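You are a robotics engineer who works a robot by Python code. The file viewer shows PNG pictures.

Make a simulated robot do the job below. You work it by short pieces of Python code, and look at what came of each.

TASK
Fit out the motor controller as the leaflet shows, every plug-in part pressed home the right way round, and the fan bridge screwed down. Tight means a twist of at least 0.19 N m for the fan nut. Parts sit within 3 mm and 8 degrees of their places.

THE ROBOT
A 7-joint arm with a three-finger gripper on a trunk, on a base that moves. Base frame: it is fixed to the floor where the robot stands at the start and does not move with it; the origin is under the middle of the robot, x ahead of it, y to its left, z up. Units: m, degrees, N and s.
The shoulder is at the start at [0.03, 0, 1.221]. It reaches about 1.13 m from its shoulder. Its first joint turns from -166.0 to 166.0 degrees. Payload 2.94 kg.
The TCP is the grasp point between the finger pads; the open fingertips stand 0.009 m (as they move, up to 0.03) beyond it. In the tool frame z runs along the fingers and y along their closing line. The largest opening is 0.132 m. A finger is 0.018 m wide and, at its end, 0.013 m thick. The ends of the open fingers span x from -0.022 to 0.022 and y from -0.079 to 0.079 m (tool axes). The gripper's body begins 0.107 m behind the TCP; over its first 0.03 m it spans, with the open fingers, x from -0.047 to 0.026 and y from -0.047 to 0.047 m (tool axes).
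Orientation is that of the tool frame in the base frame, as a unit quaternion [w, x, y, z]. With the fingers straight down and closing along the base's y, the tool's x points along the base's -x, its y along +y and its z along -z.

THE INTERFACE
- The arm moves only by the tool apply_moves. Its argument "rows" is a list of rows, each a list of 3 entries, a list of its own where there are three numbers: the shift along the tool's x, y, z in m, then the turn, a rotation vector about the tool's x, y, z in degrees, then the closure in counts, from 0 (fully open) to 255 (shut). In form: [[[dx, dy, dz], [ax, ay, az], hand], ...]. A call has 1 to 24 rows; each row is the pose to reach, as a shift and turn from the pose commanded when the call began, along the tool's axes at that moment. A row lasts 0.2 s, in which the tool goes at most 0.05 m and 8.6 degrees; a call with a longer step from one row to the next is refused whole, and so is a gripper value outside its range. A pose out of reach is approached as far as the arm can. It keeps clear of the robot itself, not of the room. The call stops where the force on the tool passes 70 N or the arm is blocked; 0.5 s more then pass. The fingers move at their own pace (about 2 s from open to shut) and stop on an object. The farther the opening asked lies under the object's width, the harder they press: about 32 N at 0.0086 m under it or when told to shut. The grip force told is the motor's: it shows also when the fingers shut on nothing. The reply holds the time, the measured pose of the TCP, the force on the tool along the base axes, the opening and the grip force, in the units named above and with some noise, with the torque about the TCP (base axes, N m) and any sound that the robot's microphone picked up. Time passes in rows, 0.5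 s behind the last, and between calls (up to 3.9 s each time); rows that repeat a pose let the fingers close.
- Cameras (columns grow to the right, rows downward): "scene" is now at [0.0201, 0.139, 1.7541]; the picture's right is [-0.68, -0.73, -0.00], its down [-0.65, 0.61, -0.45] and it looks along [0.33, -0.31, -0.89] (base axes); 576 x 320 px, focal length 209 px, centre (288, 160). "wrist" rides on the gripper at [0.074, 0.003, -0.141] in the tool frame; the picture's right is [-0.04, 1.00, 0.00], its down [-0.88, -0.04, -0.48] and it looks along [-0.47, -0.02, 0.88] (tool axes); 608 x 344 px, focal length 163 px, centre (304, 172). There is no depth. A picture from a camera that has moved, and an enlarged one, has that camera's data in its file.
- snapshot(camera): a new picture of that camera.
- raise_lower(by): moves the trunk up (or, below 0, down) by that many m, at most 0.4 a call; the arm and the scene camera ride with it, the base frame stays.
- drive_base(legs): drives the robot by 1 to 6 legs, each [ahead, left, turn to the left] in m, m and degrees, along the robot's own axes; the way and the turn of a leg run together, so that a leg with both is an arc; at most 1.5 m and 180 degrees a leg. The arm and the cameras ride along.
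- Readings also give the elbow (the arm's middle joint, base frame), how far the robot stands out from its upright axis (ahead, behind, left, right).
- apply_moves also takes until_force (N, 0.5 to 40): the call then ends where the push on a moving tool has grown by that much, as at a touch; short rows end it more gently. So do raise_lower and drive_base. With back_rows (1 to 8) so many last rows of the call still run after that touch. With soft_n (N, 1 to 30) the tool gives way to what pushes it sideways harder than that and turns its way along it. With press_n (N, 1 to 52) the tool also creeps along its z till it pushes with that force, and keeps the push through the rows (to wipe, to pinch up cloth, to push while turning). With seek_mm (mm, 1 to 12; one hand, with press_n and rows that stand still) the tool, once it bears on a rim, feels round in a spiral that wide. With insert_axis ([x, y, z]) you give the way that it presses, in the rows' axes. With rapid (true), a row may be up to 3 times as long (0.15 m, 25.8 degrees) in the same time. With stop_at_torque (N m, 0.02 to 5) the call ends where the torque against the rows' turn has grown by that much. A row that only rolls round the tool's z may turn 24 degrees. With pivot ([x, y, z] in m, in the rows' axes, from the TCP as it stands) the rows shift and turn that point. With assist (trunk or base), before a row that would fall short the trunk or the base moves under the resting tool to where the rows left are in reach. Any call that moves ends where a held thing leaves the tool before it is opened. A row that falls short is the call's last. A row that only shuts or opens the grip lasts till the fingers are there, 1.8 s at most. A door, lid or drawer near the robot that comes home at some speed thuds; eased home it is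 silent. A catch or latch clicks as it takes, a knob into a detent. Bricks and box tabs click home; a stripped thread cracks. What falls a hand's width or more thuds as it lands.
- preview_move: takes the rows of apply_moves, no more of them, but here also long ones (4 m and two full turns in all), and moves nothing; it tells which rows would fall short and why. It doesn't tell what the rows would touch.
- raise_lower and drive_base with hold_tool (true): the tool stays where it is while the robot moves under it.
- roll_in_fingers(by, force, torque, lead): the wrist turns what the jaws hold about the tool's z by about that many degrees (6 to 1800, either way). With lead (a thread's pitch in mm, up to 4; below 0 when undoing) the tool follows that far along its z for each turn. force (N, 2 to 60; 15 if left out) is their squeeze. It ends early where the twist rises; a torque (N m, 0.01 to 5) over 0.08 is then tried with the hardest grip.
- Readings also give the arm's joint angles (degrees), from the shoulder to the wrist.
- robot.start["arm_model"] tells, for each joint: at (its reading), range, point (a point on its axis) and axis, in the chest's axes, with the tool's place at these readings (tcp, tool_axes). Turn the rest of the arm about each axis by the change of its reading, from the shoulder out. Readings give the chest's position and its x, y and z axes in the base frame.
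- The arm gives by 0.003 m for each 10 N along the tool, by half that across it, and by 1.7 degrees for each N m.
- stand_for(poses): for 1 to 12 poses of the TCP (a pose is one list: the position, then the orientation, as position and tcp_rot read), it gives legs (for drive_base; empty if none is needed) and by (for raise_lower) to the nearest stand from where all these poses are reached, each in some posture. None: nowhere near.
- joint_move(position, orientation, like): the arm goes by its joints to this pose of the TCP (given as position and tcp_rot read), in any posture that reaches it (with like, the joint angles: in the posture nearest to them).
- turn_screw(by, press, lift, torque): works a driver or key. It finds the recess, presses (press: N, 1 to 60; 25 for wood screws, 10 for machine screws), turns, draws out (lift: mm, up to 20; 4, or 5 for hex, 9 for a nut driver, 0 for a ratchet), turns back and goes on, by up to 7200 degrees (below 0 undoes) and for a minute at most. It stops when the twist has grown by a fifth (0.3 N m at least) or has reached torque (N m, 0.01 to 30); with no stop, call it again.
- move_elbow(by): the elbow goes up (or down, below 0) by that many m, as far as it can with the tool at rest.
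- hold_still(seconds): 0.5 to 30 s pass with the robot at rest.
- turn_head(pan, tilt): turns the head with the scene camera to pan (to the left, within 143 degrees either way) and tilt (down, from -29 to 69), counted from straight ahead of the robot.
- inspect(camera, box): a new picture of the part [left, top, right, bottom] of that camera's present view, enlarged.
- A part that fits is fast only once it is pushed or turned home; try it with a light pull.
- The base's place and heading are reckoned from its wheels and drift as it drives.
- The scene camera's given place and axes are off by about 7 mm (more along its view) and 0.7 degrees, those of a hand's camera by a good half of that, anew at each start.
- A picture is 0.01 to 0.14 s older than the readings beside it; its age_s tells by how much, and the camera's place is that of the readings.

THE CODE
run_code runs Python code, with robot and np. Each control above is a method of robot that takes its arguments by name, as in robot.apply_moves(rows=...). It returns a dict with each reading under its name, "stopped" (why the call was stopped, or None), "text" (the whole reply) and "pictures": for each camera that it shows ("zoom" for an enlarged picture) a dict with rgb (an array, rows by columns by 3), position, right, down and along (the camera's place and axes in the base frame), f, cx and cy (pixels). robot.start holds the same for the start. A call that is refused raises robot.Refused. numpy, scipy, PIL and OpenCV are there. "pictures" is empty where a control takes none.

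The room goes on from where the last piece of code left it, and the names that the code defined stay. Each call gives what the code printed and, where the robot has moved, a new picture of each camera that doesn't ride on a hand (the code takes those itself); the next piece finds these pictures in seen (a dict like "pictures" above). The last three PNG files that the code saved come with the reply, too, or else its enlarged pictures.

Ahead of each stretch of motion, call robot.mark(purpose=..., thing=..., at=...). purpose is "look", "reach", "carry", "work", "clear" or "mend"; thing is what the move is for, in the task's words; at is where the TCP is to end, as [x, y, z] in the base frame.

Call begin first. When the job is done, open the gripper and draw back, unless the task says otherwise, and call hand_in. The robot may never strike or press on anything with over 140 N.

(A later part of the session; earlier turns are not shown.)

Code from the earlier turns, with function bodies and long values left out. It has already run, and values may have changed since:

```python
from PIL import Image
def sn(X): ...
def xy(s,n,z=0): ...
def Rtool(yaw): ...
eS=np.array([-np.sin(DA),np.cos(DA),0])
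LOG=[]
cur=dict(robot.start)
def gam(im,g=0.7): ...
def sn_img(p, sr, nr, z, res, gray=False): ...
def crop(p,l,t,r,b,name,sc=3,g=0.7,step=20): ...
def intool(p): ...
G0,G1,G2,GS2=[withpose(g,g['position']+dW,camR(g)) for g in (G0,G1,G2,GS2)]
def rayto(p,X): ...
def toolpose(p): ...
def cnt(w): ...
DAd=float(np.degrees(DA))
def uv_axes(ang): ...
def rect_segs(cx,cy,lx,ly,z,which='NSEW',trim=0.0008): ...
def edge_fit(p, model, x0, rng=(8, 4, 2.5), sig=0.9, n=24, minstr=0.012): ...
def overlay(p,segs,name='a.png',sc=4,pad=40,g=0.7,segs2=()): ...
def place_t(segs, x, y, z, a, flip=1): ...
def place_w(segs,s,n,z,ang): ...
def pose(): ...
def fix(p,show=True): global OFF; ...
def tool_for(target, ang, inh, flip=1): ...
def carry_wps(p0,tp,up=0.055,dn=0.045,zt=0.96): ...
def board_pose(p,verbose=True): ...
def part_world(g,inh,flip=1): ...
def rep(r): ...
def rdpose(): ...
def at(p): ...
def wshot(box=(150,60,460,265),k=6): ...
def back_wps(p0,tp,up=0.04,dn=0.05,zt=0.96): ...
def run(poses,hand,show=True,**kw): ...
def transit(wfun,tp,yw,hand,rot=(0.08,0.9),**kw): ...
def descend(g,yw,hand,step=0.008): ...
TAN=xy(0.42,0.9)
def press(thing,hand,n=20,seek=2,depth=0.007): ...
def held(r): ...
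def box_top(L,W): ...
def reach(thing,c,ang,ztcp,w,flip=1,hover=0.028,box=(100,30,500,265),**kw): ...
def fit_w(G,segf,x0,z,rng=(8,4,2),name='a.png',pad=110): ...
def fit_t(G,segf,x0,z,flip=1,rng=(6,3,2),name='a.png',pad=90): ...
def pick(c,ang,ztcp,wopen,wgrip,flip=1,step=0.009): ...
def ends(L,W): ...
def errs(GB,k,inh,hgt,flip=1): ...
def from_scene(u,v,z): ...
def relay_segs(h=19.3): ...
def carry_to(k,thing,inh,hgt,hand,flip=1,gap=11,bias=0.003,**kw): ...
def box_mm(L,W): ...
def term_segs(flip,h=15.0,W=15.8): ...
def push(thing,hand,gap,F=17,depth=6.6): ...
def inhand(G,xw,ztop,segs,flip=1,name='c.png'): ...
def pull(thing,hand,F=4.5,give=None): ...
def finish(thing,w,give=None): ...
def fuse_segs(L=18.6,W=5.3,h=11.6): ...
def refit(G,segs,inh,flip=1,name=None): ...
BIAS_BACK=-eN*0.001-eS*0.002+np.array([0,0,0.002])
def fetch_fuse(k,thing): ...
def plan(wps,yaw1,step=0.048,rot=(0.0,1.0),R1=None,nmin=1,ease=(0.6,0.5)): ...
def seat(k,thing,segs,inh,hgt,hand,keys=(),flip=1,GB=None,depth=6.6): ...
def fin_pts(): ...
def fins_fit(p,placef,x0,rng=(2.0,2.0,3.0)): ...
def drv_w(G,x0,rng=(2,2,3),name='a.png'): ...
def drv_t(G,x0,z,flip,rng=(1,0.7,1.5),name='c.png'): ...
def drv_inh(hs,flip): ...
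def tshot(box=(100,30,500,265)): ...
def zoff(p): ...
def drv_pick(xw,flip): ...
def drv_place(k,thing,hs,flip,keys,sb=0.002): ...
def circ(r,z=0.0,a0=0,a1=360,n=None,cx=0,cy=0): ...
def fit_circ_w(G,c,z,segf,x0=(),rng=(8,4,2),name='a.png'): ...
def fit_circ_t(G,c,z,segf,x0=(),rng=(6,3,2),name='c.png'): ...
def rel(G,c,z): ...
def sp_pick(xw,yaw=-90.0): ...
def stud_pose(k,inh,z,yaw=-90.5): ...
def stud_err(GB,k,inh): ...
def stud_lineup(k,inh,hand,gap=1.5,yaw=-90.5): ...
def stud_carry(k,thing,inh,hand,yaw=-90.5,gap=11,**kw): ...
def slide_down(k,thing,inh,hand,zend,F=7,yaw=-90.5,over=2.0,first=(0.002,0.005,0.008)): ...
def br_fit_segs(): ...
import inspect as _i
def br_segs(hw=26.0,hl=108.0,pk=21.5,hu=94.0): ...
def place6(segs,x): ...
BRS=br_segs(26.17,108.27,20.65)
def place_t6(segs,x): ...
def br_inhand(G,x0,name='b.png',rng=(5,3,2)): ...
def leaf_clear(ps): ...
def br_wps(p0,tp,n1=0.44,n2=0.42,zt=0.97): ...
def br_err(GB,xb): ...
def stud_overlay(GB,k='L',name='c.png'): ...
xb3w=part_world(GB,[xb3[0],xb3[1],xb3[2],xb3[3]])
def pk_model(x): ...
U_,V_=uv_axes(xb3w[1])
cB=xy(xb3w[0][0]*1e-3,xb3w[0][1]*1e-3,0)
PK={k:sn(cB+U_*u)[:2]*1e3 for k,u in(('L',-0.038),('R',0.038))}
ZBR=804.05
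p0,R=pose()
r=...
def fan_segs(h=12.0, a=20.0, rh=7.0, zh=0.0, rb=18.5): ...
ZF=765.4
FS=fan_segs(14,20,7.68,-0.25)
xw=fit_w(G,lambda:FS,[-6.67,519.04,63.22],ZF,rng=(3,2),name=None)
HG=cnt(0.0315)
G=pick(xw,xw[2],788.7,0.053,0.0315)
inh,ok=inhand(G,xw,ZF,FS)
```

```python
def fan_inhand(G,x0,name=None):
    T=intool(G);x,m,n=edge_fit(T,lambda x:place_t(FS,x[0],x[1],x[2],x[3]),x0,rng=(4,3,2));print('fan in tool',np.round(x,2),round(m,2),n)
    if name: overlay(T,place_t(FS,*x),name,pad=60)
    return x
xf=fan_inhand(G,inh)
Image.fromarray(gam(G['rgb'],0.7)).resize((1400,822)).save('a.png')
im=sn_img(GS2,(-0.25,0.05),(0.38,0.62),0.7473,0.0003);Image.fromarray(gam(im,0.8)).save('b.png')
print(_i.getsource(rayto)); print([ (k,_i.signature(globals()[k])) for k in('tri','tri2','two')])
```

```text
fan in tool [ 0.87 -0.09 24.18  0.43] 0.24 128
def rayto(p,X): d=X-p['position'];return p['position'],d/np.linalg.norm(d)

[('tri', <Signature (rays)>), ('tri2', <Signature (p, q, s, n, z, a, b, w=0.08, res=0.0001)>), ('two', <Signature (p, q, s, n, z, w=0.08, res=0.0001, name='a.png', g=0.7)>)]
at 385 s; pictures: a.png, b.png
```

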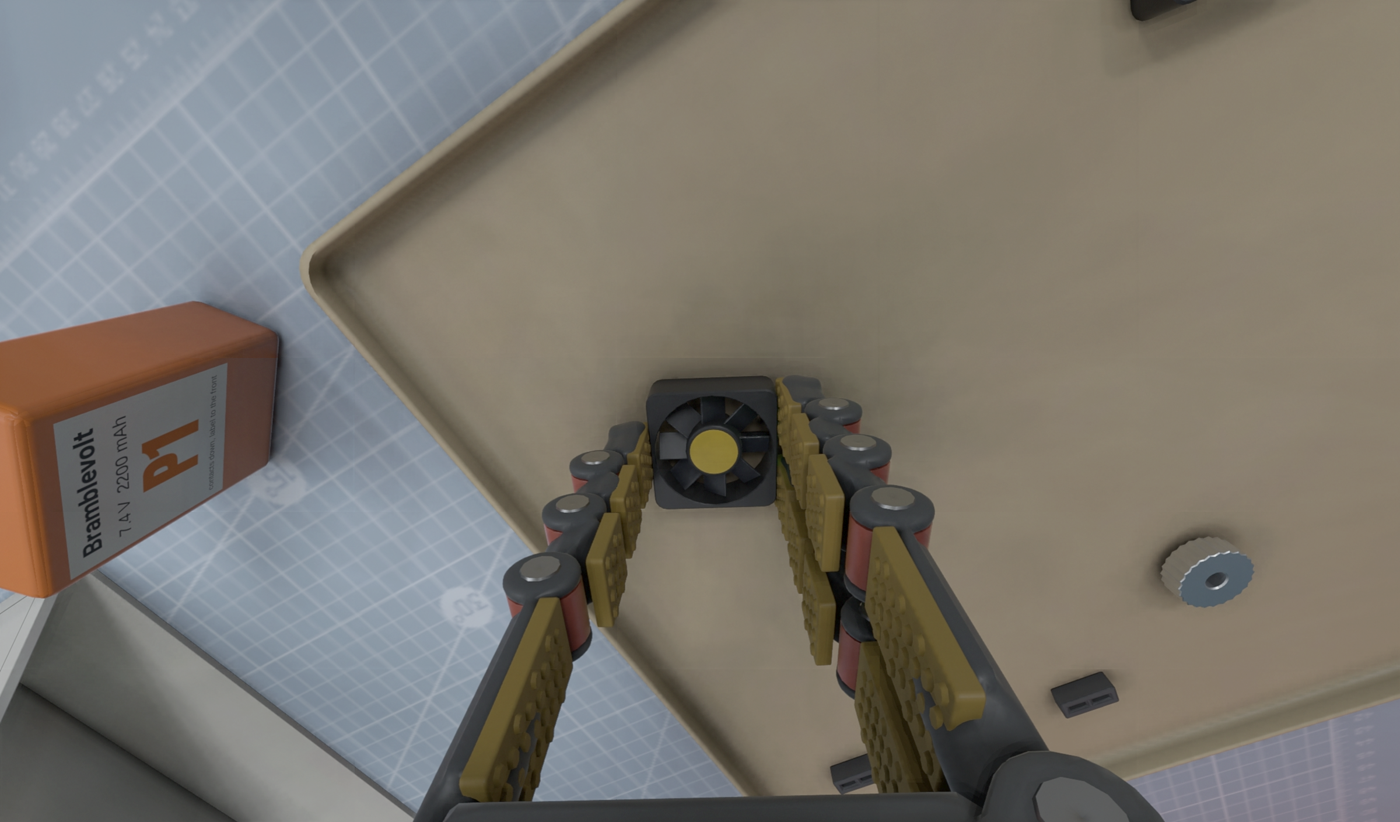

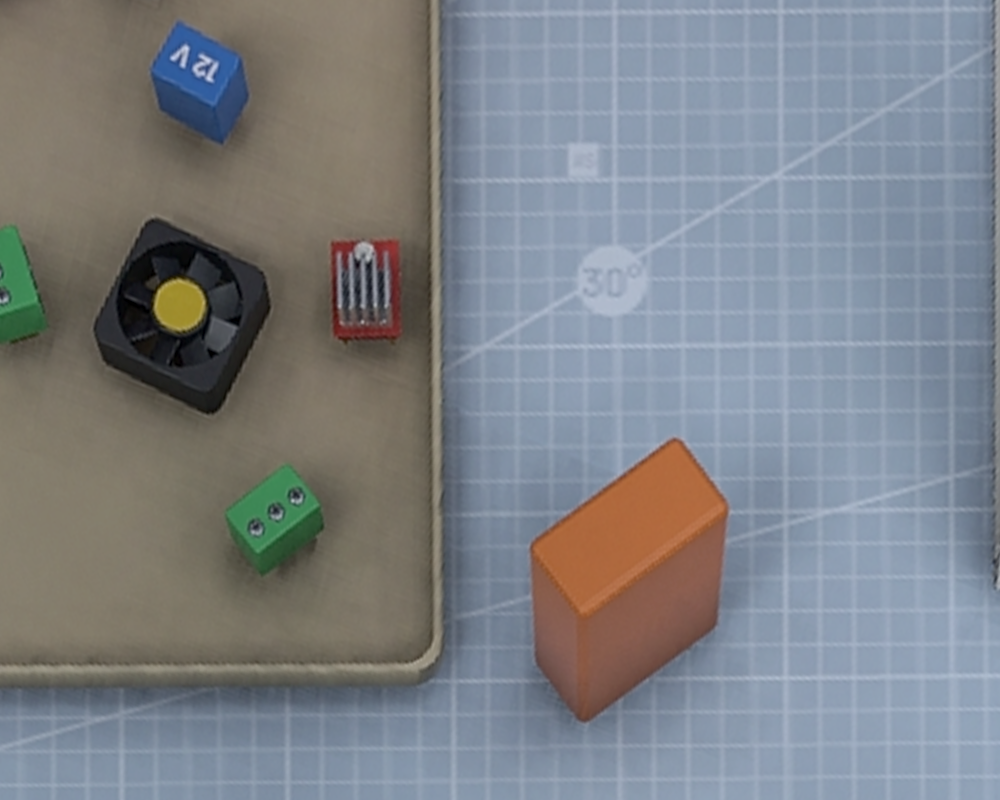

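```python
BRA=float(xb3w[1])
def fan_pose(k,xf,ztop): return tool_for(xy(PK[k][0]*1e-3,PK[k][1]*1e-3,ztop*1e-3),BRA,xf)
def br_world(GB,x0=None,name=None):
    x0=[xb3w[0][0],xb3w[0][1],BRA] if x0 is None else x0
    S=[s for s in BRS[2*len(circ(4.45)):] ]
    x,m,n=edge_fit(GB,lambda x:place_w(BRV,x[0],x[1],ZBR,x[2]),x0,rng=(5,3,2));print('bridge',np.round(x,2),round(m,2),n)
    if name: overlay(GB,place_w(BRV,x[0],x[1],ZBR,x[2]),name,pad=60)
    return x
tp,yw=fan_pose('R',xf,ZBR+14+10)
robot.mark(purpose='carry',thing='fan',at=at(fan_pose('R',xf,ZBR+10)[0]))
r=transit(carry_wps,tp+eS*0.002,yw,HG,up=0.06)
B=wshot([100,5,500,265]);GB=board_pose(B,False);fix(GB)
Image.fromarray(gam(GB['rgb'],0.7)).resize((1400,910)).save('a.png')
xf=fan_inhand(GB,xf)
```

```text
t 388.4 pos [ 0.2449 -0.6147  0.9611] sn [-0.4838  0.4515] F [-0.7, -0.2, 0.2] M [-0.08, 0.03, 0.01] w 0.0395 gf 31.1 stop None
t 391.9 pos [ 0.0923 -1.0374  0.8544] sn [-0.933   0.4628] F [-0.3, 0.1, -0.2] M [0.02, 0.02, 0.04] w 0.0395 gf 31.2 stop None
fix: tcp sn [-934.87  461.31  854.45] yaw -89.72 tilt [-0.49 -0.04] was off by [-0.08  1.62  2.21] OFF [-1.9 -1.5  0. ]
fan in tool [ 0.84 -0.07 24.28  0.41] 0.23 128
at 392 s; pictures: scene, a.png
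```

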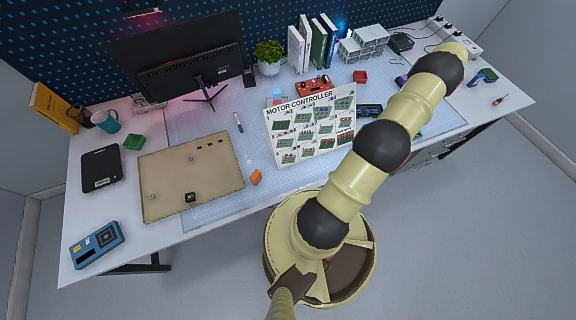

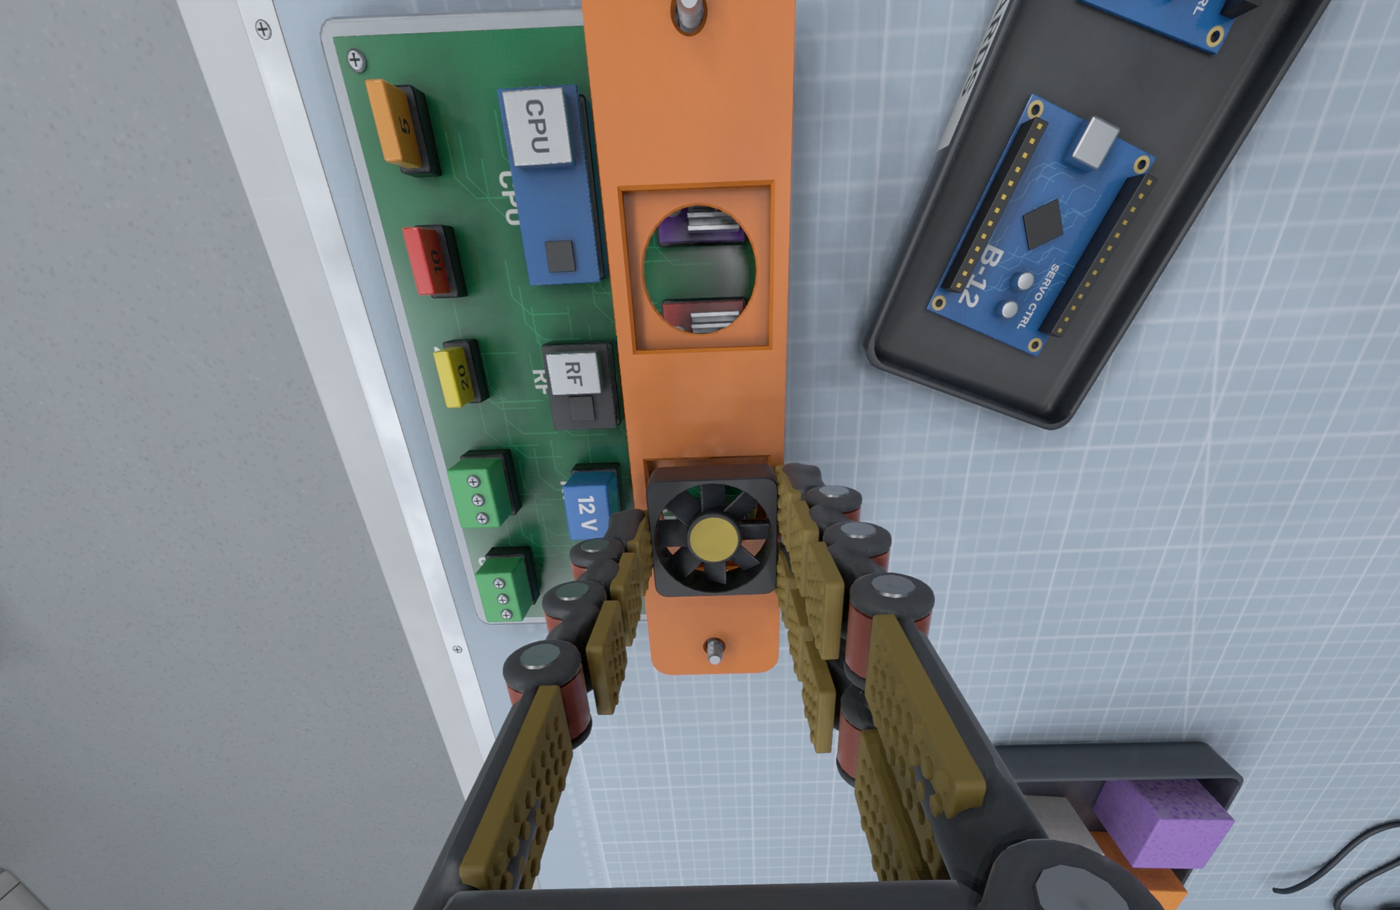

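```python
sg=lambda a,b:np.array([[a[0],a[1],0],[b[0],b[1],0]])*1e-3
BRV=[sg((u0,v),(u1,v)) for v in(-26.17,26.17) for u0,u1 in((-85,-60),(-60,-25),(-25,10),(85,98))]+[sg((108.27,-15),(108.27,15))]+rect_segs(-0.038,0,0.0413,0.0413,0,trim=0.003)
x,m,n=edge_fit(GB,lambda x:place_w(BRV,x[0],x[1],x[3],x[2]),[*xb3w[0][:2],BRA,ZBR],rng=(5,3,2));print(np.round(x,2),m,n)
xbw=br_world(GB,name='b.png')
def set_pk(xbw):
    global PK,BRA
    BRA=float(xbw[2]);U_,V_=uv_axes(BRA);cB=xy(xbw[0]*1e-3,xbw[1]*1e-3,0);PK={k:sn(cB+U_*u)[:2]*1e3 for k,u in(('L',-0.038),('R',0.038))}
def fan_err(GB,k,xf):
    c,a=part_world(GB,[xf[0],xf[1],xf[2]+14,xf[3]]);e=np.array([c[0]-PK[k][0],c[1]-PK[k][1],c[2]-ZBR,a-BRA]);print('fan err s,n,gap,ang',np.round(e,2));return e
set_pk(xbw);fan_err(GB,'R',xf)
if abs(xbw[0]+898.1)<1 and abs(xbw[1]-460)<1:
    tp,yw=fan_pose('R',xf,ZBR+14+1.8);d=tp-pose()[0];comp=TAN*0.0006 if d@TAN>0.0003 else 0*TAN
    descend(tp+comp,yw,HG,step=0.005)
    B=wshot([100,5,500,265]);GB=board_pose(B,False);fix(GB);xf=fan_inhand(GB,xf);xbw=br_world(GB,xbw);set_pk(xbw);e=fan_err(GB,'R',xf)
    crop(GB,1020,700,1420,1120,'c.png',sc=3)
```

```text
[-898.24  459.57   -0.46  804.24] 0.25987387928915806 265
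bridge [-898.23  459.57   -0.45] 0.27 265
fan err s,n,gap,ang [ 1.88  1.94 12.11  0.32]
t 392.9 pos [ 0.0905 -1.0387  0.8437] sn [-0.9349  0.4616] F [0.4, -1.0, 0.2] M [-0.01, 0.0, 0.01] w 0.0395 gf 31.1 stop None
fix: tcp sn [-936.73  459.78  844.04] yaw -90.22 tilt [0.06 0.05] was off by [ 0.34  0.43 -0.1 ] OFF [-1.9 -1.9  0.3]
fan in tool [ 0.9  -0.08 24.12  0.43] 0.23 124
bridge [-898.23  459.58   -0.45] 0.25 267
fan err s,n,gap,ang [ 0.44  0.45  1.87 -0.2 ]
at 393 s; pictures: scene, b.png, c.png
```

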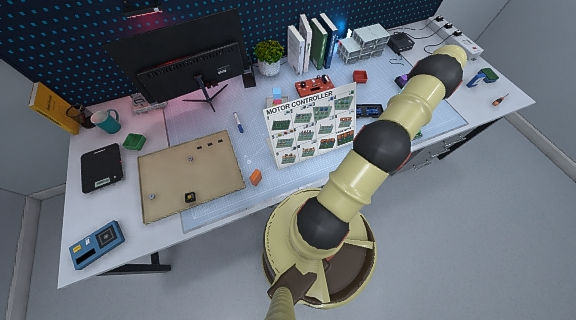

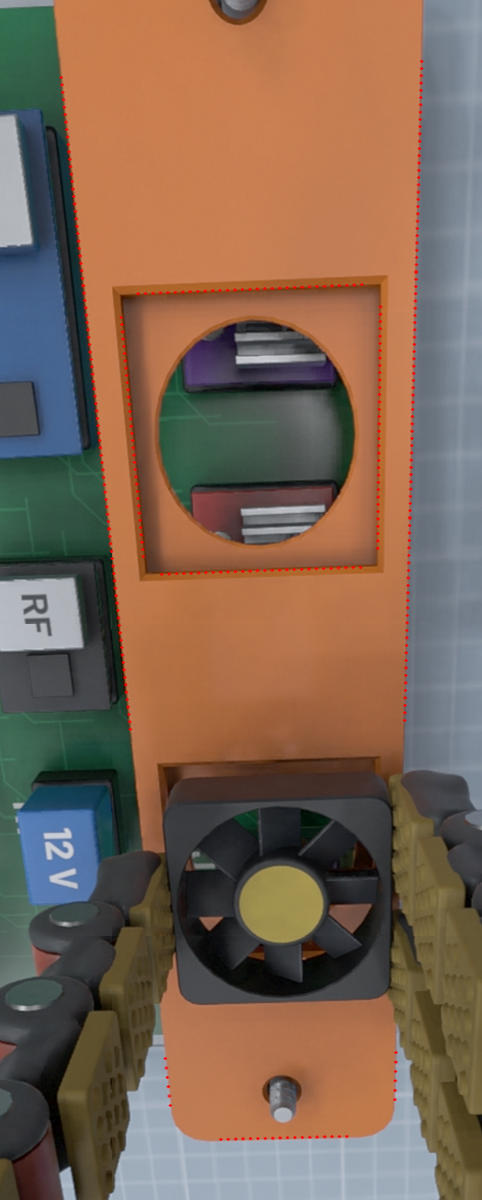

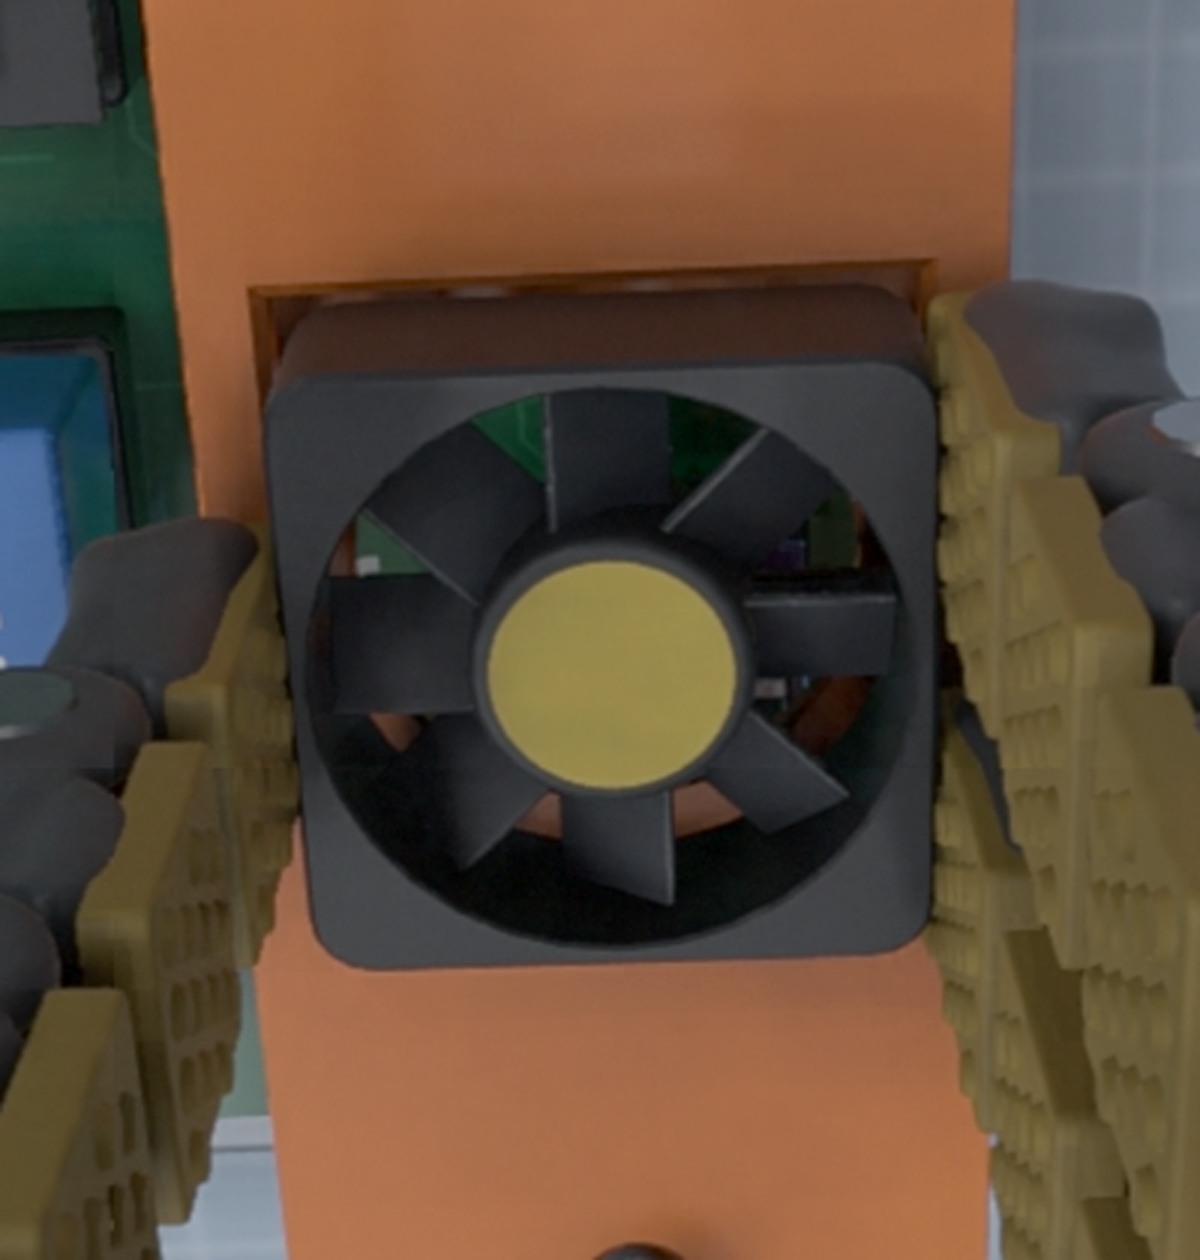

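```python
def fan_push(k,xf,gap,F=15):
    p0,R=pose();tp,yw=fan_pose(k,xf,ZBR+10);R1=Rtool(yw);tot=(gap+4+F*0.3+2.5)*1e-3;n=int(np.ceil(tot/0.0017))
    robot.mark(purpose='work',thing='fan',at=at(tp))
    return run([(np.array([tp[0],tp[1],p0[2]-tot*(i+1)/n]),R1) for i in range(n)],HG,until_force=F)
r=fan_push('R',xf,e[2]);print(r['text'])
c0=pose()[0]
B=wshot([100,5,500,265]);GB=board_pose(B,False);print(sn(toolpose(GB)[0])*1e3,sn(c0)*1e3);xf2=fan_inhand(GB,xf);xbw2=br_world(GB,xbw);e2=fan_err(GB,'R',xf2)
crop(GB,1020,700,1420,1120,'c.png',sc=3);
```

```text
t 394.8 pos [ 0.09   -1.0404  0.8375] sn [-0.9366  0.4618] F [-1.5, 2.7, 12.3] M [0.07, 0.11, 0.02] w 0.0395 gf 31.6 stop None
time_s: 394.8
position: [0.09, -1.0404, 0.8375]
tcp_rot: [-0.002, 0.826, 0.564, 0.0]
contact_force: [-1.5, 2.7, 12.3]
moment: [0.07, 0.11, 0.02]
gripper_width: 0.0395
finger_force: 31.6
joint angles: [83.9, 52.3, 19.0, 50.7, -0.1, 58.0, 27.5]
elbow: [0.0453, -0.6695, 1.2934]
joints allow a turn about the tool's z of: [140.0, -200.0]
trunk travel left (down, up): [-0.185, 0.355]
robot x, y, heading: [-0.0252, -0.2667, 0.1]
stands out: [0.27, 0.271, 0.27, 0.827]
chest position: [-0.0237, -0.2717, 1.1238]
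chest axes: [[1.0, -0.0002, -0.0007], [0.0002, 1.0, 0.0034], [0.0007, -0.0034, 1.0]]
head pan, tilt: [-43.1, 62.9]
[-938.4145  459.3304  838.5149] [-937.131   459.3569  831.168 ]
fan in tool [ 0.9  -0.09 24.13  0.44] 0.25 127
bridge [-898.45  459.79   -0.46] 0.25 227
fan err s,n,gap,ang [-1.25 -0.1  -3.67  0.12]
at 395 s; pictures: scene, c.png
```

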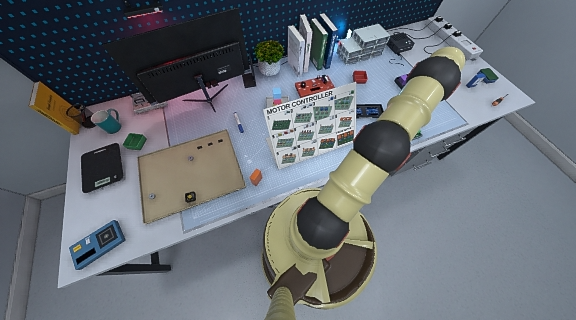

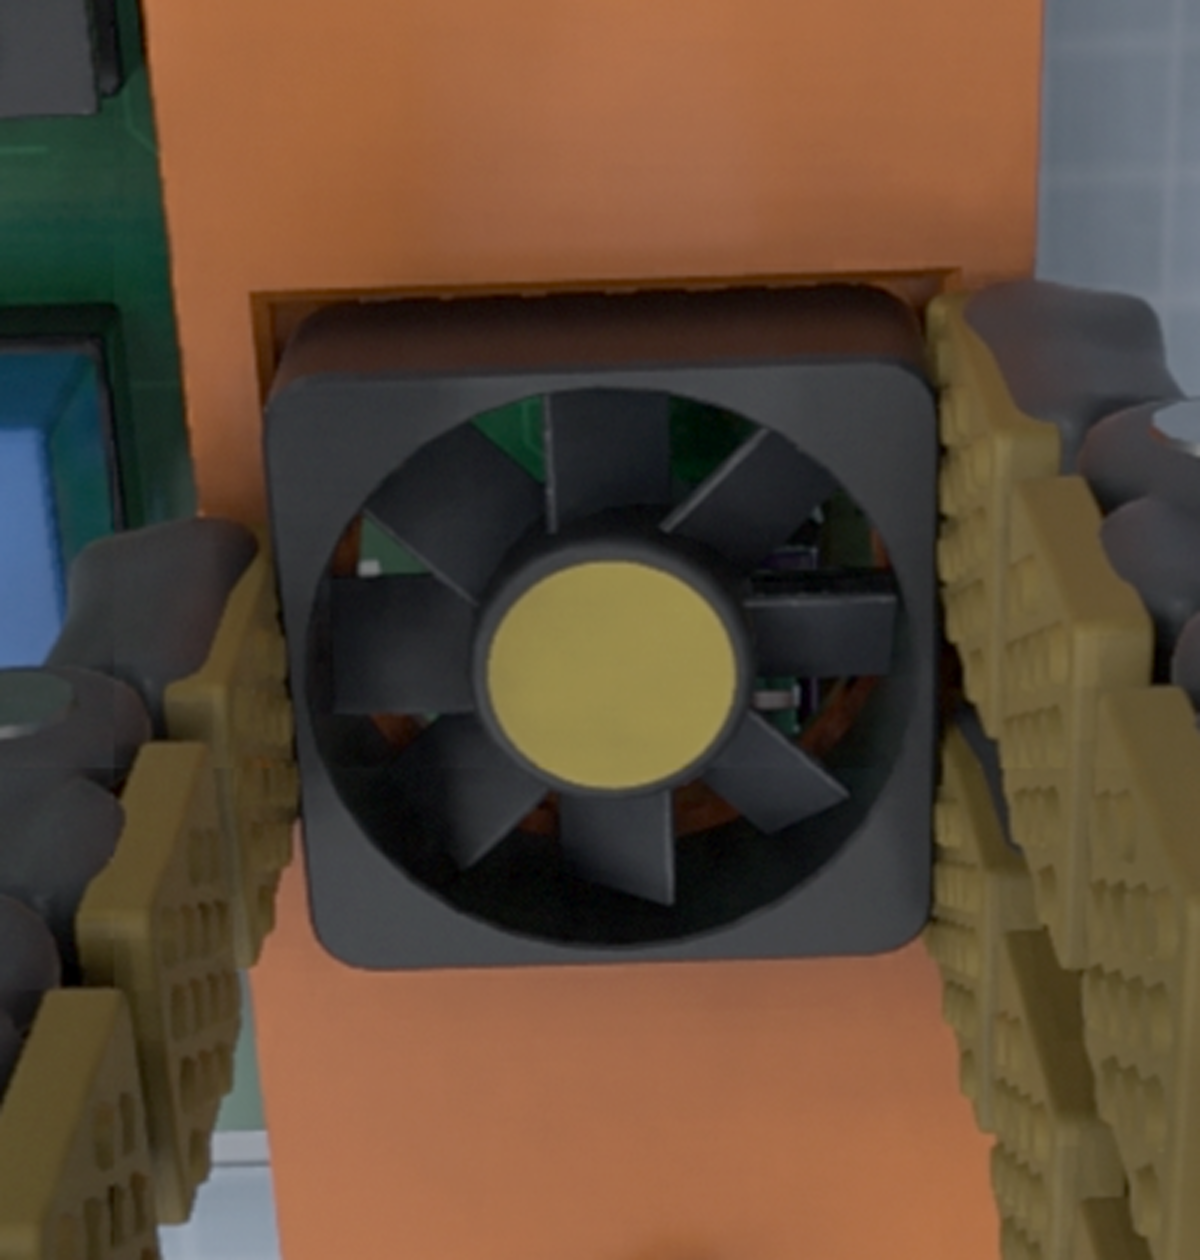

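```python
keys=set()
for l in LOG: keys|=set(l.keys())
print(keys)
for l in LOG:
    t=l['text']
    ex=[x for x in t.split('\n') if x.split(':')[0] not in ('time_s','position','tcp_rot','contact_force','moment','gripper_width','finger_force','joint angles','elbow','trunk travel left (down, up)','robot x, y, heading','stands out','chest position','chest axes','head pan, tilt',"joints allow a turn about the tool's z of",'mean force')]
    if ex or abs(l['contact_force'][2])>3: print(l['time_s'],np.round(sn(l['position'])*1e3,1),l['contact_force'][2],l['gripper_width'],[x[:150] for x in ex])
pt,Rt=toolpose(GB);print(np.degrees(sn(Rt[:,2])[:2]))
```

```text
{'head pan, tilt', 'mean force', 'stands out', 'stopped in row 5', 'stopped in row 9', 'the tool went since the first touch', 'trunk travel left (down, up)', 'position', 'contact_force', "joints allow a turn about the tool's z of", 'stopped', 'stopped in row 10', 'robot x, y, heading', 'moment', 'text', 'stopped in row 8', 'stopped in row 6', 'heard', 'chest position', 'tcp_rot', 'time_s', 'elbow', 'gripper_width', 'finger_force', 'chest axes', 'joint angles'}
11.0 [ 79.7 620.6 793.7] 3.8 0.0216 []
23.9 [-820.1  414.6  813. ] 0.5 0.0183 ["stopped in row 5: the force on the tool changed by as much as was asked; the commanded pose now lies on the row's line, as far along as the tool got"]
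27.0 [-819.5  415.3  806.3] -0.6 0.0183 ['the tool went since the first touch: [0.0001, 0.0001, -0.0053]', 'heard: snap', 'stopped in row 6: it sank and bears again, or is held from two sides; the commanded pose is now the measured one']
27.8 [-819.7  415.2  806.3] -4.5 0.0183 []
48.0 [-889.3  415.1  806.5] -0.4 0.018 ['the tool went since the first touch: [-0.0002, -0.0002, -0.0063]', 'heard: snap', 'stopped in row 6: it sank and bears again, or is held from two sides; the commanded pose is now the measured one']
48.7 [-889.3  415.1  806.4] -5.4 0.018 []
71.8 [-939.3  413.9  807. ] 3.5 0.0172 ['the tool went since the first touch: [0.0001, 0.0001, -0.0054]', 'heard: snap', 'stopped in row 6: it sank and bears again, or is held from two sides; the commanded pose is now the measured one']
72.5 [-939.2  413.8  807. ] -6.5 0.0172 []
100.2 [-981.4  417.   806.7] 1.3 0.017 ['the tool went since the first touch: [0.0012, -0.0018, -0.0051]', 'heard: snap', 'stopped in row 6: it sank and bears again, or is held from two sides; the commanded pose is now the measured one']
101.3 [-978.9  413.5  806.2] 14.7 0.017 []
102.0 [-978.9  413.5  806.2] 6.4 0.017 []
112.0 [-33.2 452.  794.7] 3.4 0.0162 []
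122.1 [-934.5  370.3  807. ] 3.5 0.0162 ['heard: snap', "stopped in row 10: the force on the tool changed by as much as was asked; the commanded pose now lies on the row's line, as far along as the tool got"]
122.7 [-934.3  370.3  807.1] -4.6 0.0162 []
144.2 [-977.9  371.4  807.7] 14.7 0.016 ['heard: snap']
145.6 [-977.8  371.3  807.8] -5.3 0.016 []
166.6 [-817.2  371.1  805. ] 13.4 0.0055 ['heard: snap']
167.3 [-817.2  371.1  805.1] -4.1 0.0055 []
188.5 [-853.7  370.7  806.4] 13.8 0.0056 ['heard: snap']
210.3 [-888.4  371.6  806. ] 14.5 0.0056 ['heard: snap']
211.0 [-888.6  371.6  806. ] -3.6 0.0056 []
230.9 [-879.8  466.1  810.6] 10.7 0.0158 ['heard: snap']
231.6 [-879.7  466.   810.6] -4.0 0.0158 []
253.5 [-917.3  465.7  811.2] 1.0 0.0161 ['heard: snap', "stopped in row 9: the force on the tool changed by as much as was asked; the commanded pose now lies on the row's line, as far along as the tool got"]
254.1 [-917.   465.5  811.3] -4.8 0.0161 []
280.4 [-956.1  465.7  811.5] 4.0 0.0158 ['heard: snap', "stopped in row 9: the force on the tool changed by as much as was asked; the commanded pose now lies on the row's line, as far along as the tool got"]
281.1 [-955.9  465.6  811.5] -5.4 0.0158 []
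304.8 [-840.7  465.9  810. ] 1.8 0.016 ['heard: snap', "stopped in row 8: the force on the tool changed by as much as was asked; the commanded pose now lies on the row's line, as far along as the tool got"]
305.5 [-840.6  465.9  810.1] -4.2 0.016 []
327.9 [-990.8  459.3  813.3] 5.2 0.0128 []
375.1 [-896.   460.9  830.6] 3.1 0.0517 []
394.8 [-936.6  461.8  837.5] 12.3 0.0395 []
[ 0.059  -0.0882]
at 395 s; pictures: none, as the robot has not moved
```

```python
p0,R=pose();robot.mark(purpose='work',thing='fan',at=at(rdpose()[0]))
r=run([(p0+eS*0.0008*min(1,(i+1)/2)-[0,0,0.0015*(i+1)],R) for i in range(4)],HG,until_force=11);print(r.get('heard'))
B=wshot([100,5,500,265]);GB=board_pose(B,False);print(sn(toolpose(GB)[0])*1e3,sn(pose()[0])*1e3);xf2=fan_inhand(GB,xf)
x,m,n=edge_fit(GB,lambda x:place_w(BRV,x[0],x[1],x[3],x[2]),[*xbw,ZBR],rng=(5,3,2));print(np.round(x,2),m,n);e2=fan_err(GB,'R',xf2)
```

```text
t 395.9 pos [ 0.09   -1.0404  0.8374] sn [-0.9366  0.4618] F [-1.5, 4.7, 22.2] M [0.28, 0.1, -0.01] w 0.0395 gf 31.5 stop None
None
[-938.5168  459.4145  838.4133] [-936.331   459.3569  825.168 ]
fan in tool [ 0.91 -0.09 24.13  0.44] 0.25 128
[-898.53  459.88   -0.47  804.15] 0.2436194695334605 244
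fan err s,n,gap,ang [-1.35  0.04 -3.76  0.1 ]
at 396 s; pictures: scene, 2690_zoom.png, 2691_zoom.png, 2692_zoom.png
```

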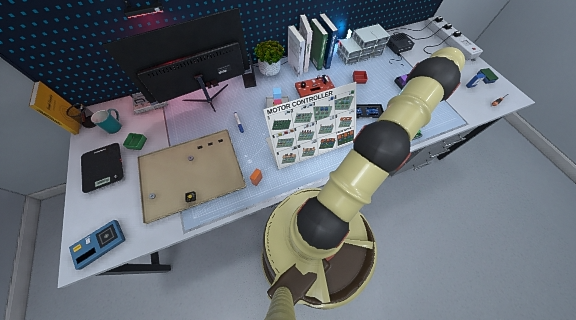

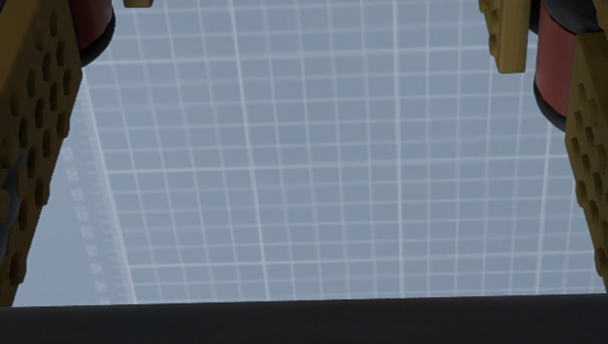

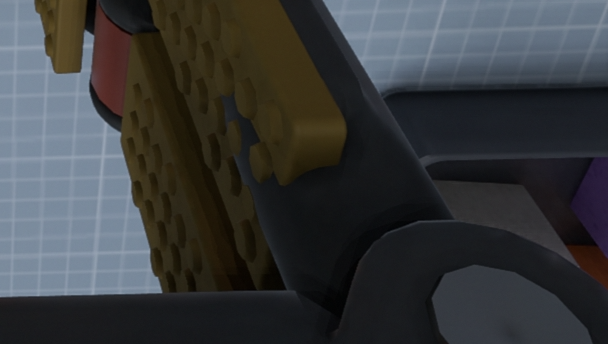

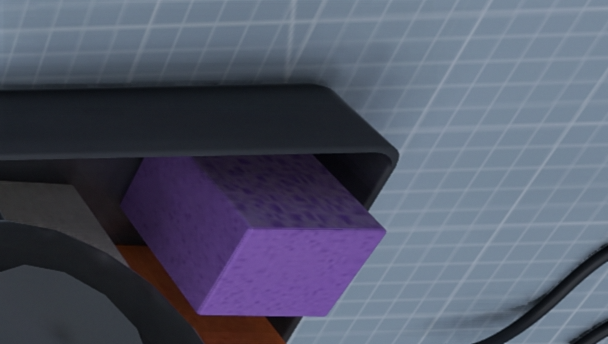

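```python
p0,R=pose();robot.mark(purpose='clear',thing='fan',at=at(p0+[0,0,0.0125]))
q=p0+[0,0,0.0125]-eS*0.0004
r=run([(p0+[0,0,0.007],R),(q,R),(q,R)],[HG,HG,cnt(0.052)])
B=wshot([100,5,500,265]);GB=board_pose(B,False);fix(GB)
xfw=fit_w(GB,lambda:FS,[*PK['R'],BRA],ZBR+10.1,rng=(5,3,2),name='c.png');print(PK,br_world(GB,xbw))
if r['gripper_width']>0.048:
    g=xy(0.1574,0.4574,0.7887);robot.mark(purpose='reach',thing='fan',at=at(g))
    r=transit(back_wps,g+[0,0,0.028]+BIAS_BACK,DAd+85-90,cnt(0.052),up=0.045)
    G=tshot((100,5,500,265));Image.fromarray(gam(G['rgb'],0.7)).resize((1400,910)).save('a.png')
    xw=fit_w(G,lambda:FS,[157.4,457.4,85],ZF,rng=(10,6,3,2),name='b.png',pad=50)
```

```text
t 397.2 pos [ 0.0896 -1.0387  0.8379] sn [-0.9352  0.4608] F [0.4, 0.8, -0.6] M [0.0, 0.0, 0.0] w 0.052 gf 0.1 stop None
fix: tcp sn [-937.1   459.05  838.44] yaw -89.93 tilt [ 0.09 -0.14] was off by [-0.37 -0.31  0.78] OFF [-1.9 -1.7  0.5]
fit [-936.72  459.4    -0.44] 0.42 129
bridge [-898.75  459.86   -0.49] 0.26 268
{'L': array([-860.2285,  459.8772]), 'R': array([-936.2261,  459.2764])} [-898.7452  459.8592   -0.4891]
t 401.2 pos [ 0.3025 -0.5181  0.9568] sn [-0.3728  0.47  ] F [-0.7, 0.3, -0.4] M [-0.01, 0.02, 0.0] w 0.052 gf 0.1 stop None
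t 405.1 pos [ 0.4752 -0.017   0.8145] sn [0.1568 0.4489] F [-0.2, 0.8, -0.9] M [-0.02, 0.01, 0.0] w 0.052 gf 0.0 stop None
n 545 mad 0.100 dpos mm [0.8663 0.0281 0.0842] drot(cam) deg [ 0.0588  0.1103 -0.0708] sd [0.1545 0.1096 0.2209]
fix: tcp sn [155.79 453.32 814.87] yaw -4.82 tilt [-0.04 -0.03] was off by [ 0.39 -3.08 -3.83] OFF [-1.   4.4  0.4]
fit [157.06 457.74  82.57] 0.22 120
at 405 s; pictures: scene, c.png, a.png, b.png
```

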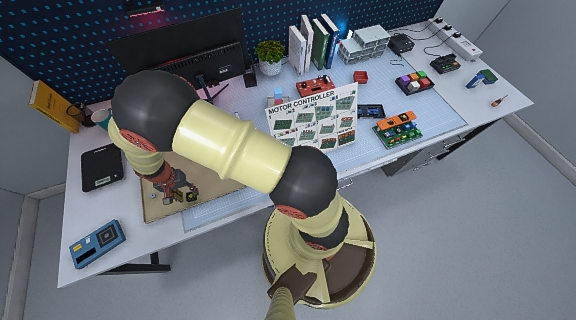

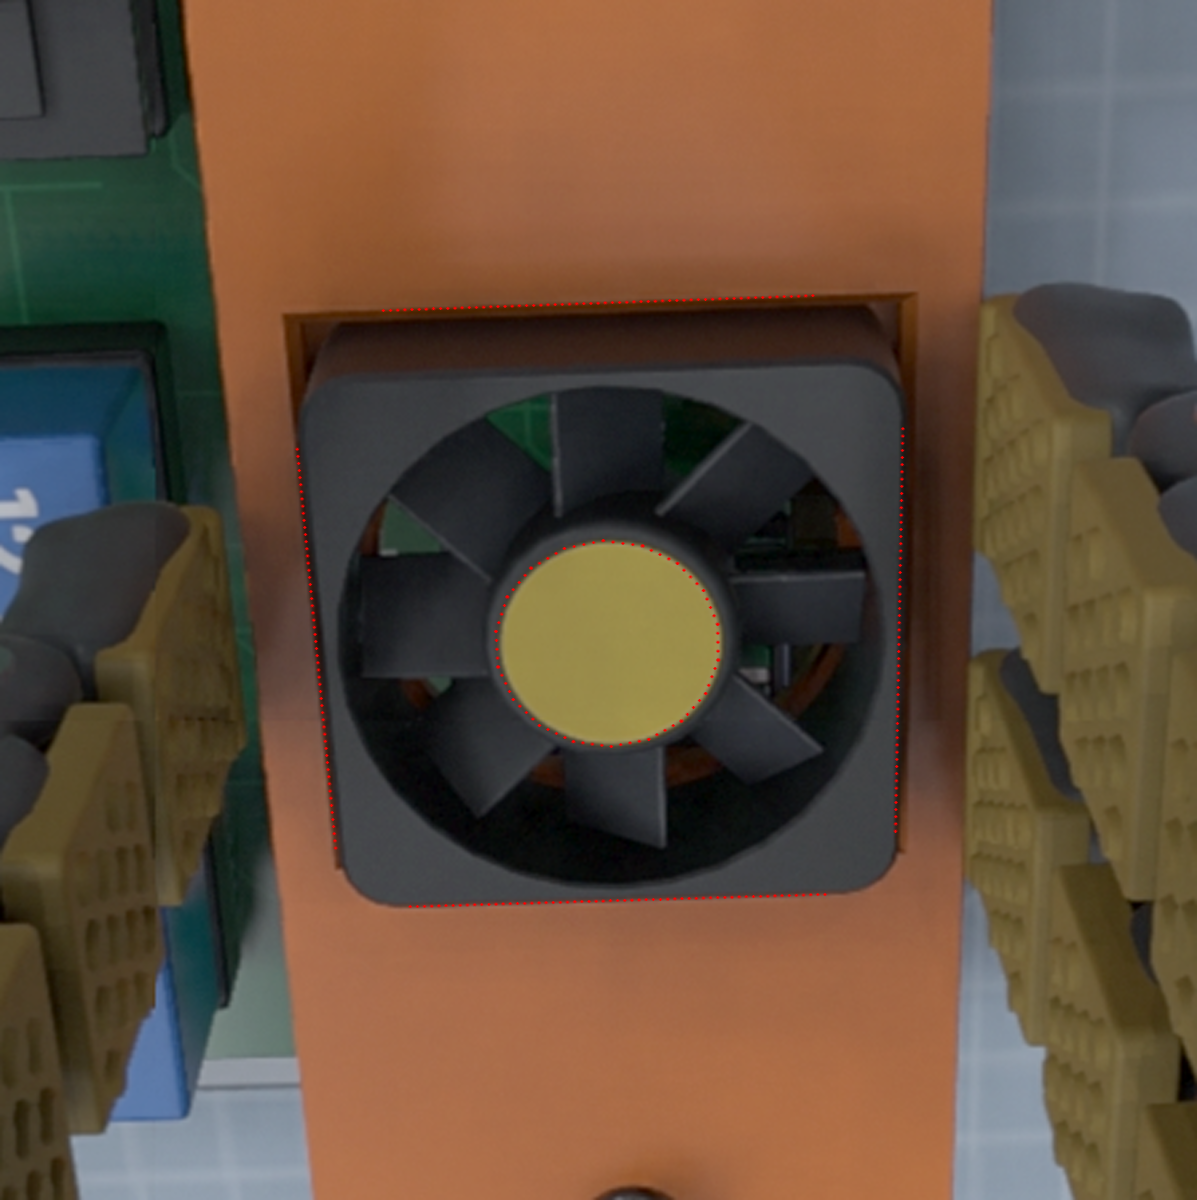

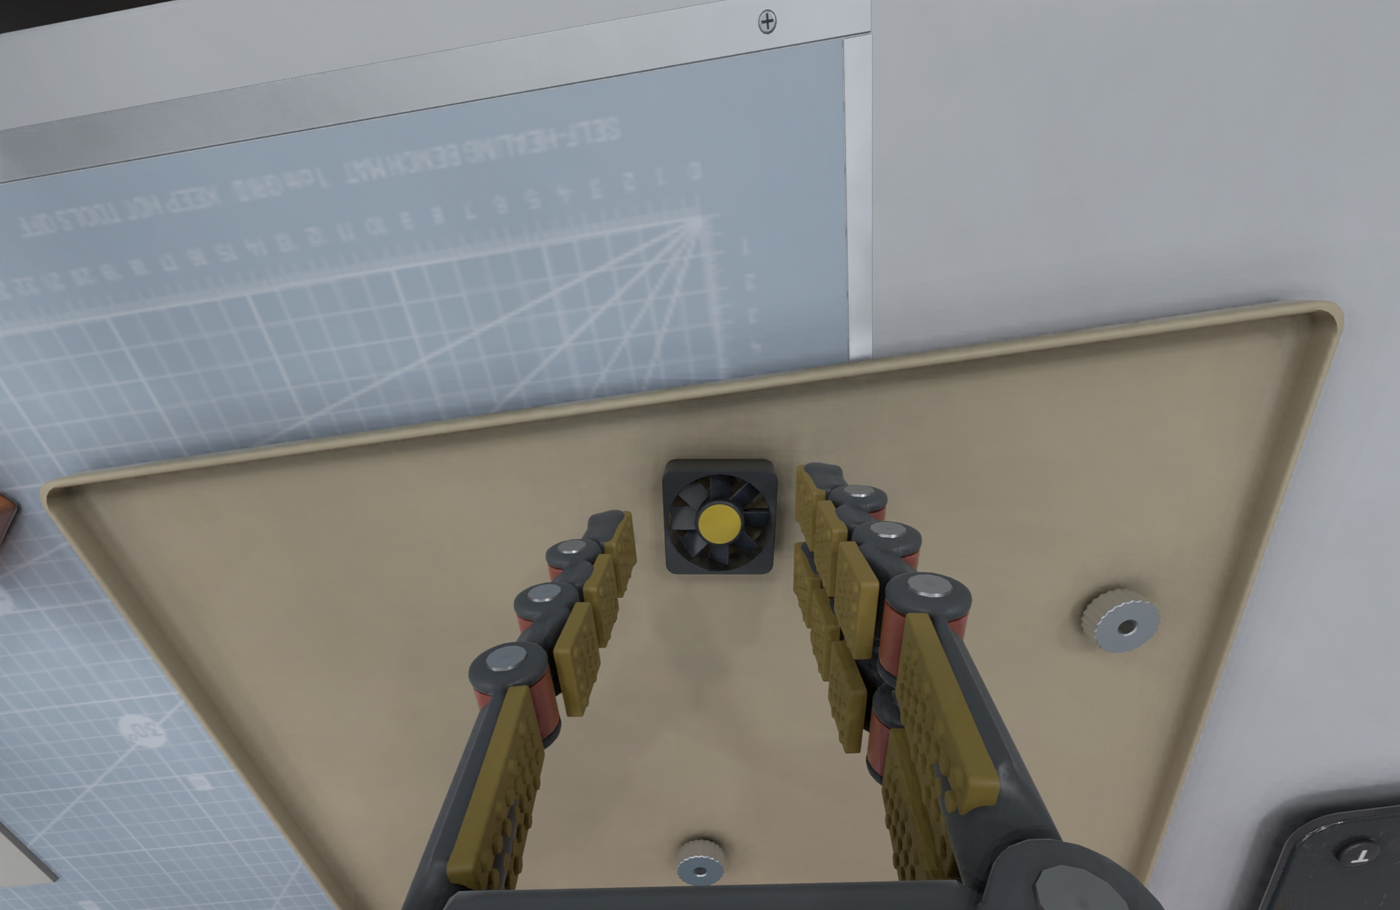

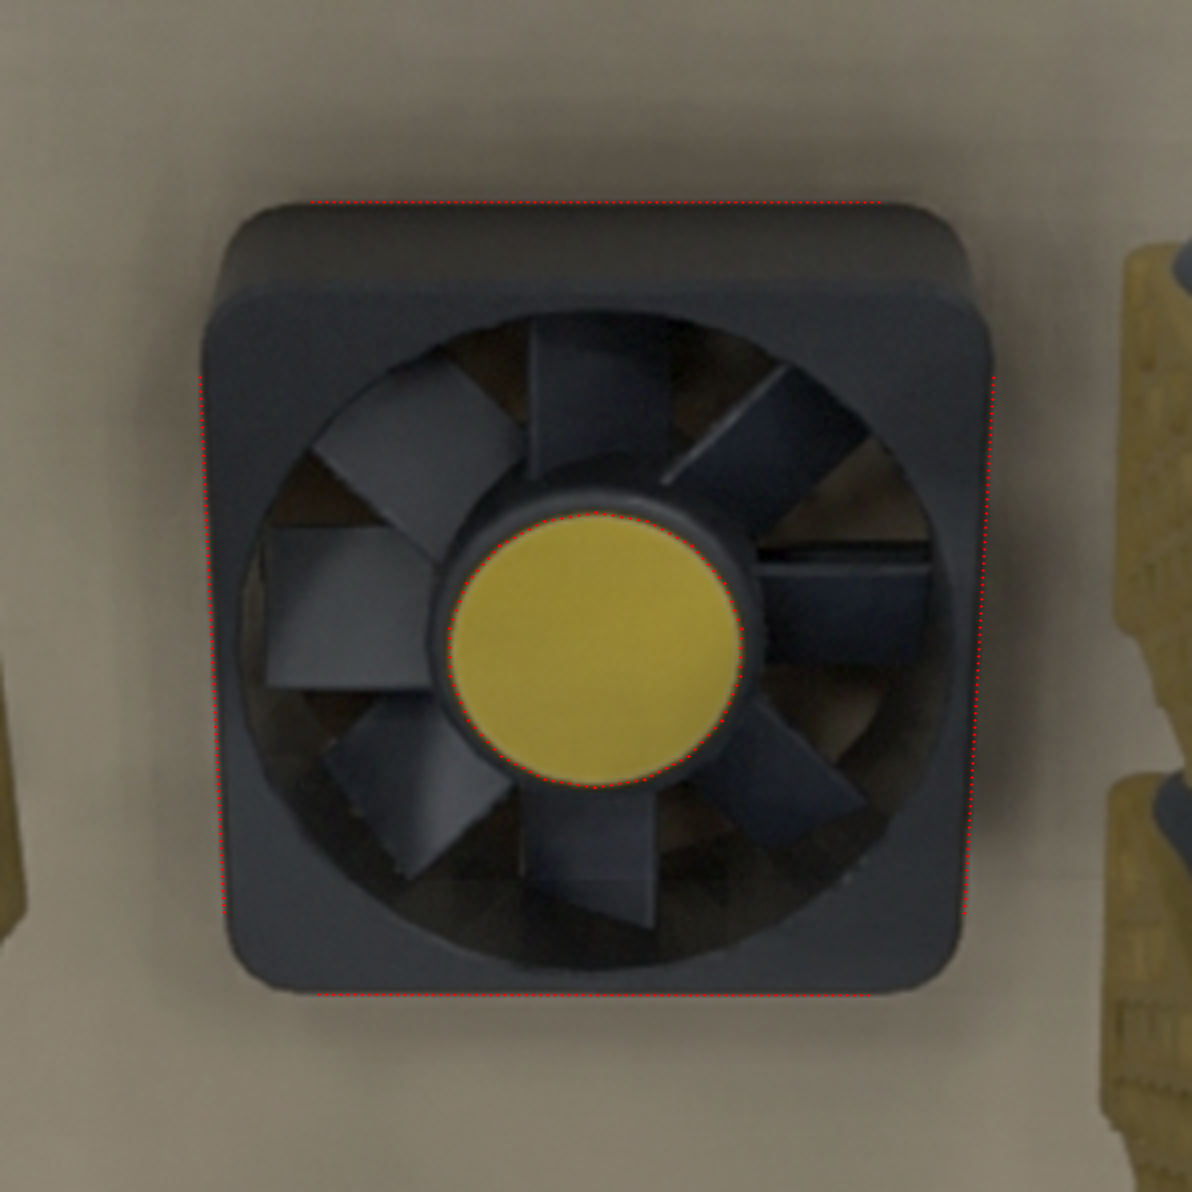

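```python
GF2=G
x,m,n=edge_fit(G,lambda x:place_w(FS,x[0],x[1],x[3],x[2]),[*xw,ZF],rng=(3,2));print(np.round(x,2),m,n);xw=x[:3]
G=pick(xw,xw[2],788.5,0.052,0.0315)
xf=fan_inhand(G,[*rel(G,xw,x[3]),0.4],'c.png');print(rel(G,xw,x[3]))
xbw=np.array([-898.75,459.86,-0.49]);set_pk(xbw)
if abs(cur['gripper_width']-0.0395)<0.001 and abs(xf[3])<1.5 and abs(xf[0])<2.5:
    tp,yw=fan_pose('L',xf,ZBR+14+10)
    robot.mark(purpose='carry',thing='fan',at=at(fan_pose('L',xf,ZBR+10)[0]))
    r=transit(carry_wps,tp+eS*0.002,yw,HG,up=0.06)
    B=wshot([100,5,500,265]);GB=board_pose(B,False);fix(GB)
    Image.fromarray(gam(GB['rgb'],0.7)).resize((1400,910)).save('a.png')
    xf=fan_inhand(GB,xf)
```

```text
[157.05 457.87  82.55 765.06] 0.03337723672560609 120
t 407.5 pos [ 0.4816 -0.0176  0.7892] sn [0.1585 0.4551] F [0.1, -0.3, 0.1] M [-0.02, 0.02, -0.01] w 0.0403 gf 25.7 stop None
  >> mean force: [-0.09, 0.1, 0.02]
n 324 mad 0.102 dpos mm [-0.8721  0.0718 -0.47  ] drot(cam) deg [-0.1086  0.0636 -0.0639] sd [0.2165 0.127  0.3029]
fix: tcp sn [156.93 458.11 788.23] yaw -7.46 tilt [ 0.11 -0.02] was off by [-0.12  0.23 -0.27] OFF [-1.6  3.  -1. ]
fan in tool [ 0.16 -0.08 23.27  0.02] 0.25 129
[ 0.2357  0.0443 23.1702]
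t 411.4 pos [ 0.2992 -0.5153  0.9625] sn [-0.3714  0.4659] F [0.3, 0.3, -0.1] M [-0.01, 0.01, -0.04] w 0.0403 gf 25.6 stop None
t 415.2 pos [ 0.1203 -0.9682  0.8552] sn [-0.8584  0.4638] F [-0.1, 0.6, -0.1] M [0.01, 0.01, 0.01] w 0.0403 gf 26.1 stop None
fix: tcp sn [-859.06  462.58  854.17] yaw -90.03 tilt [-0.26  0.15] was off by [-0.15  2.31  2.85] OFF [-0.7 -1.2 -1. ]
fan in tool [ 0.28 -0.07 23.06 -0.01] 0.25 127
at 415 s; pictures: scene, c.png, a.png
```

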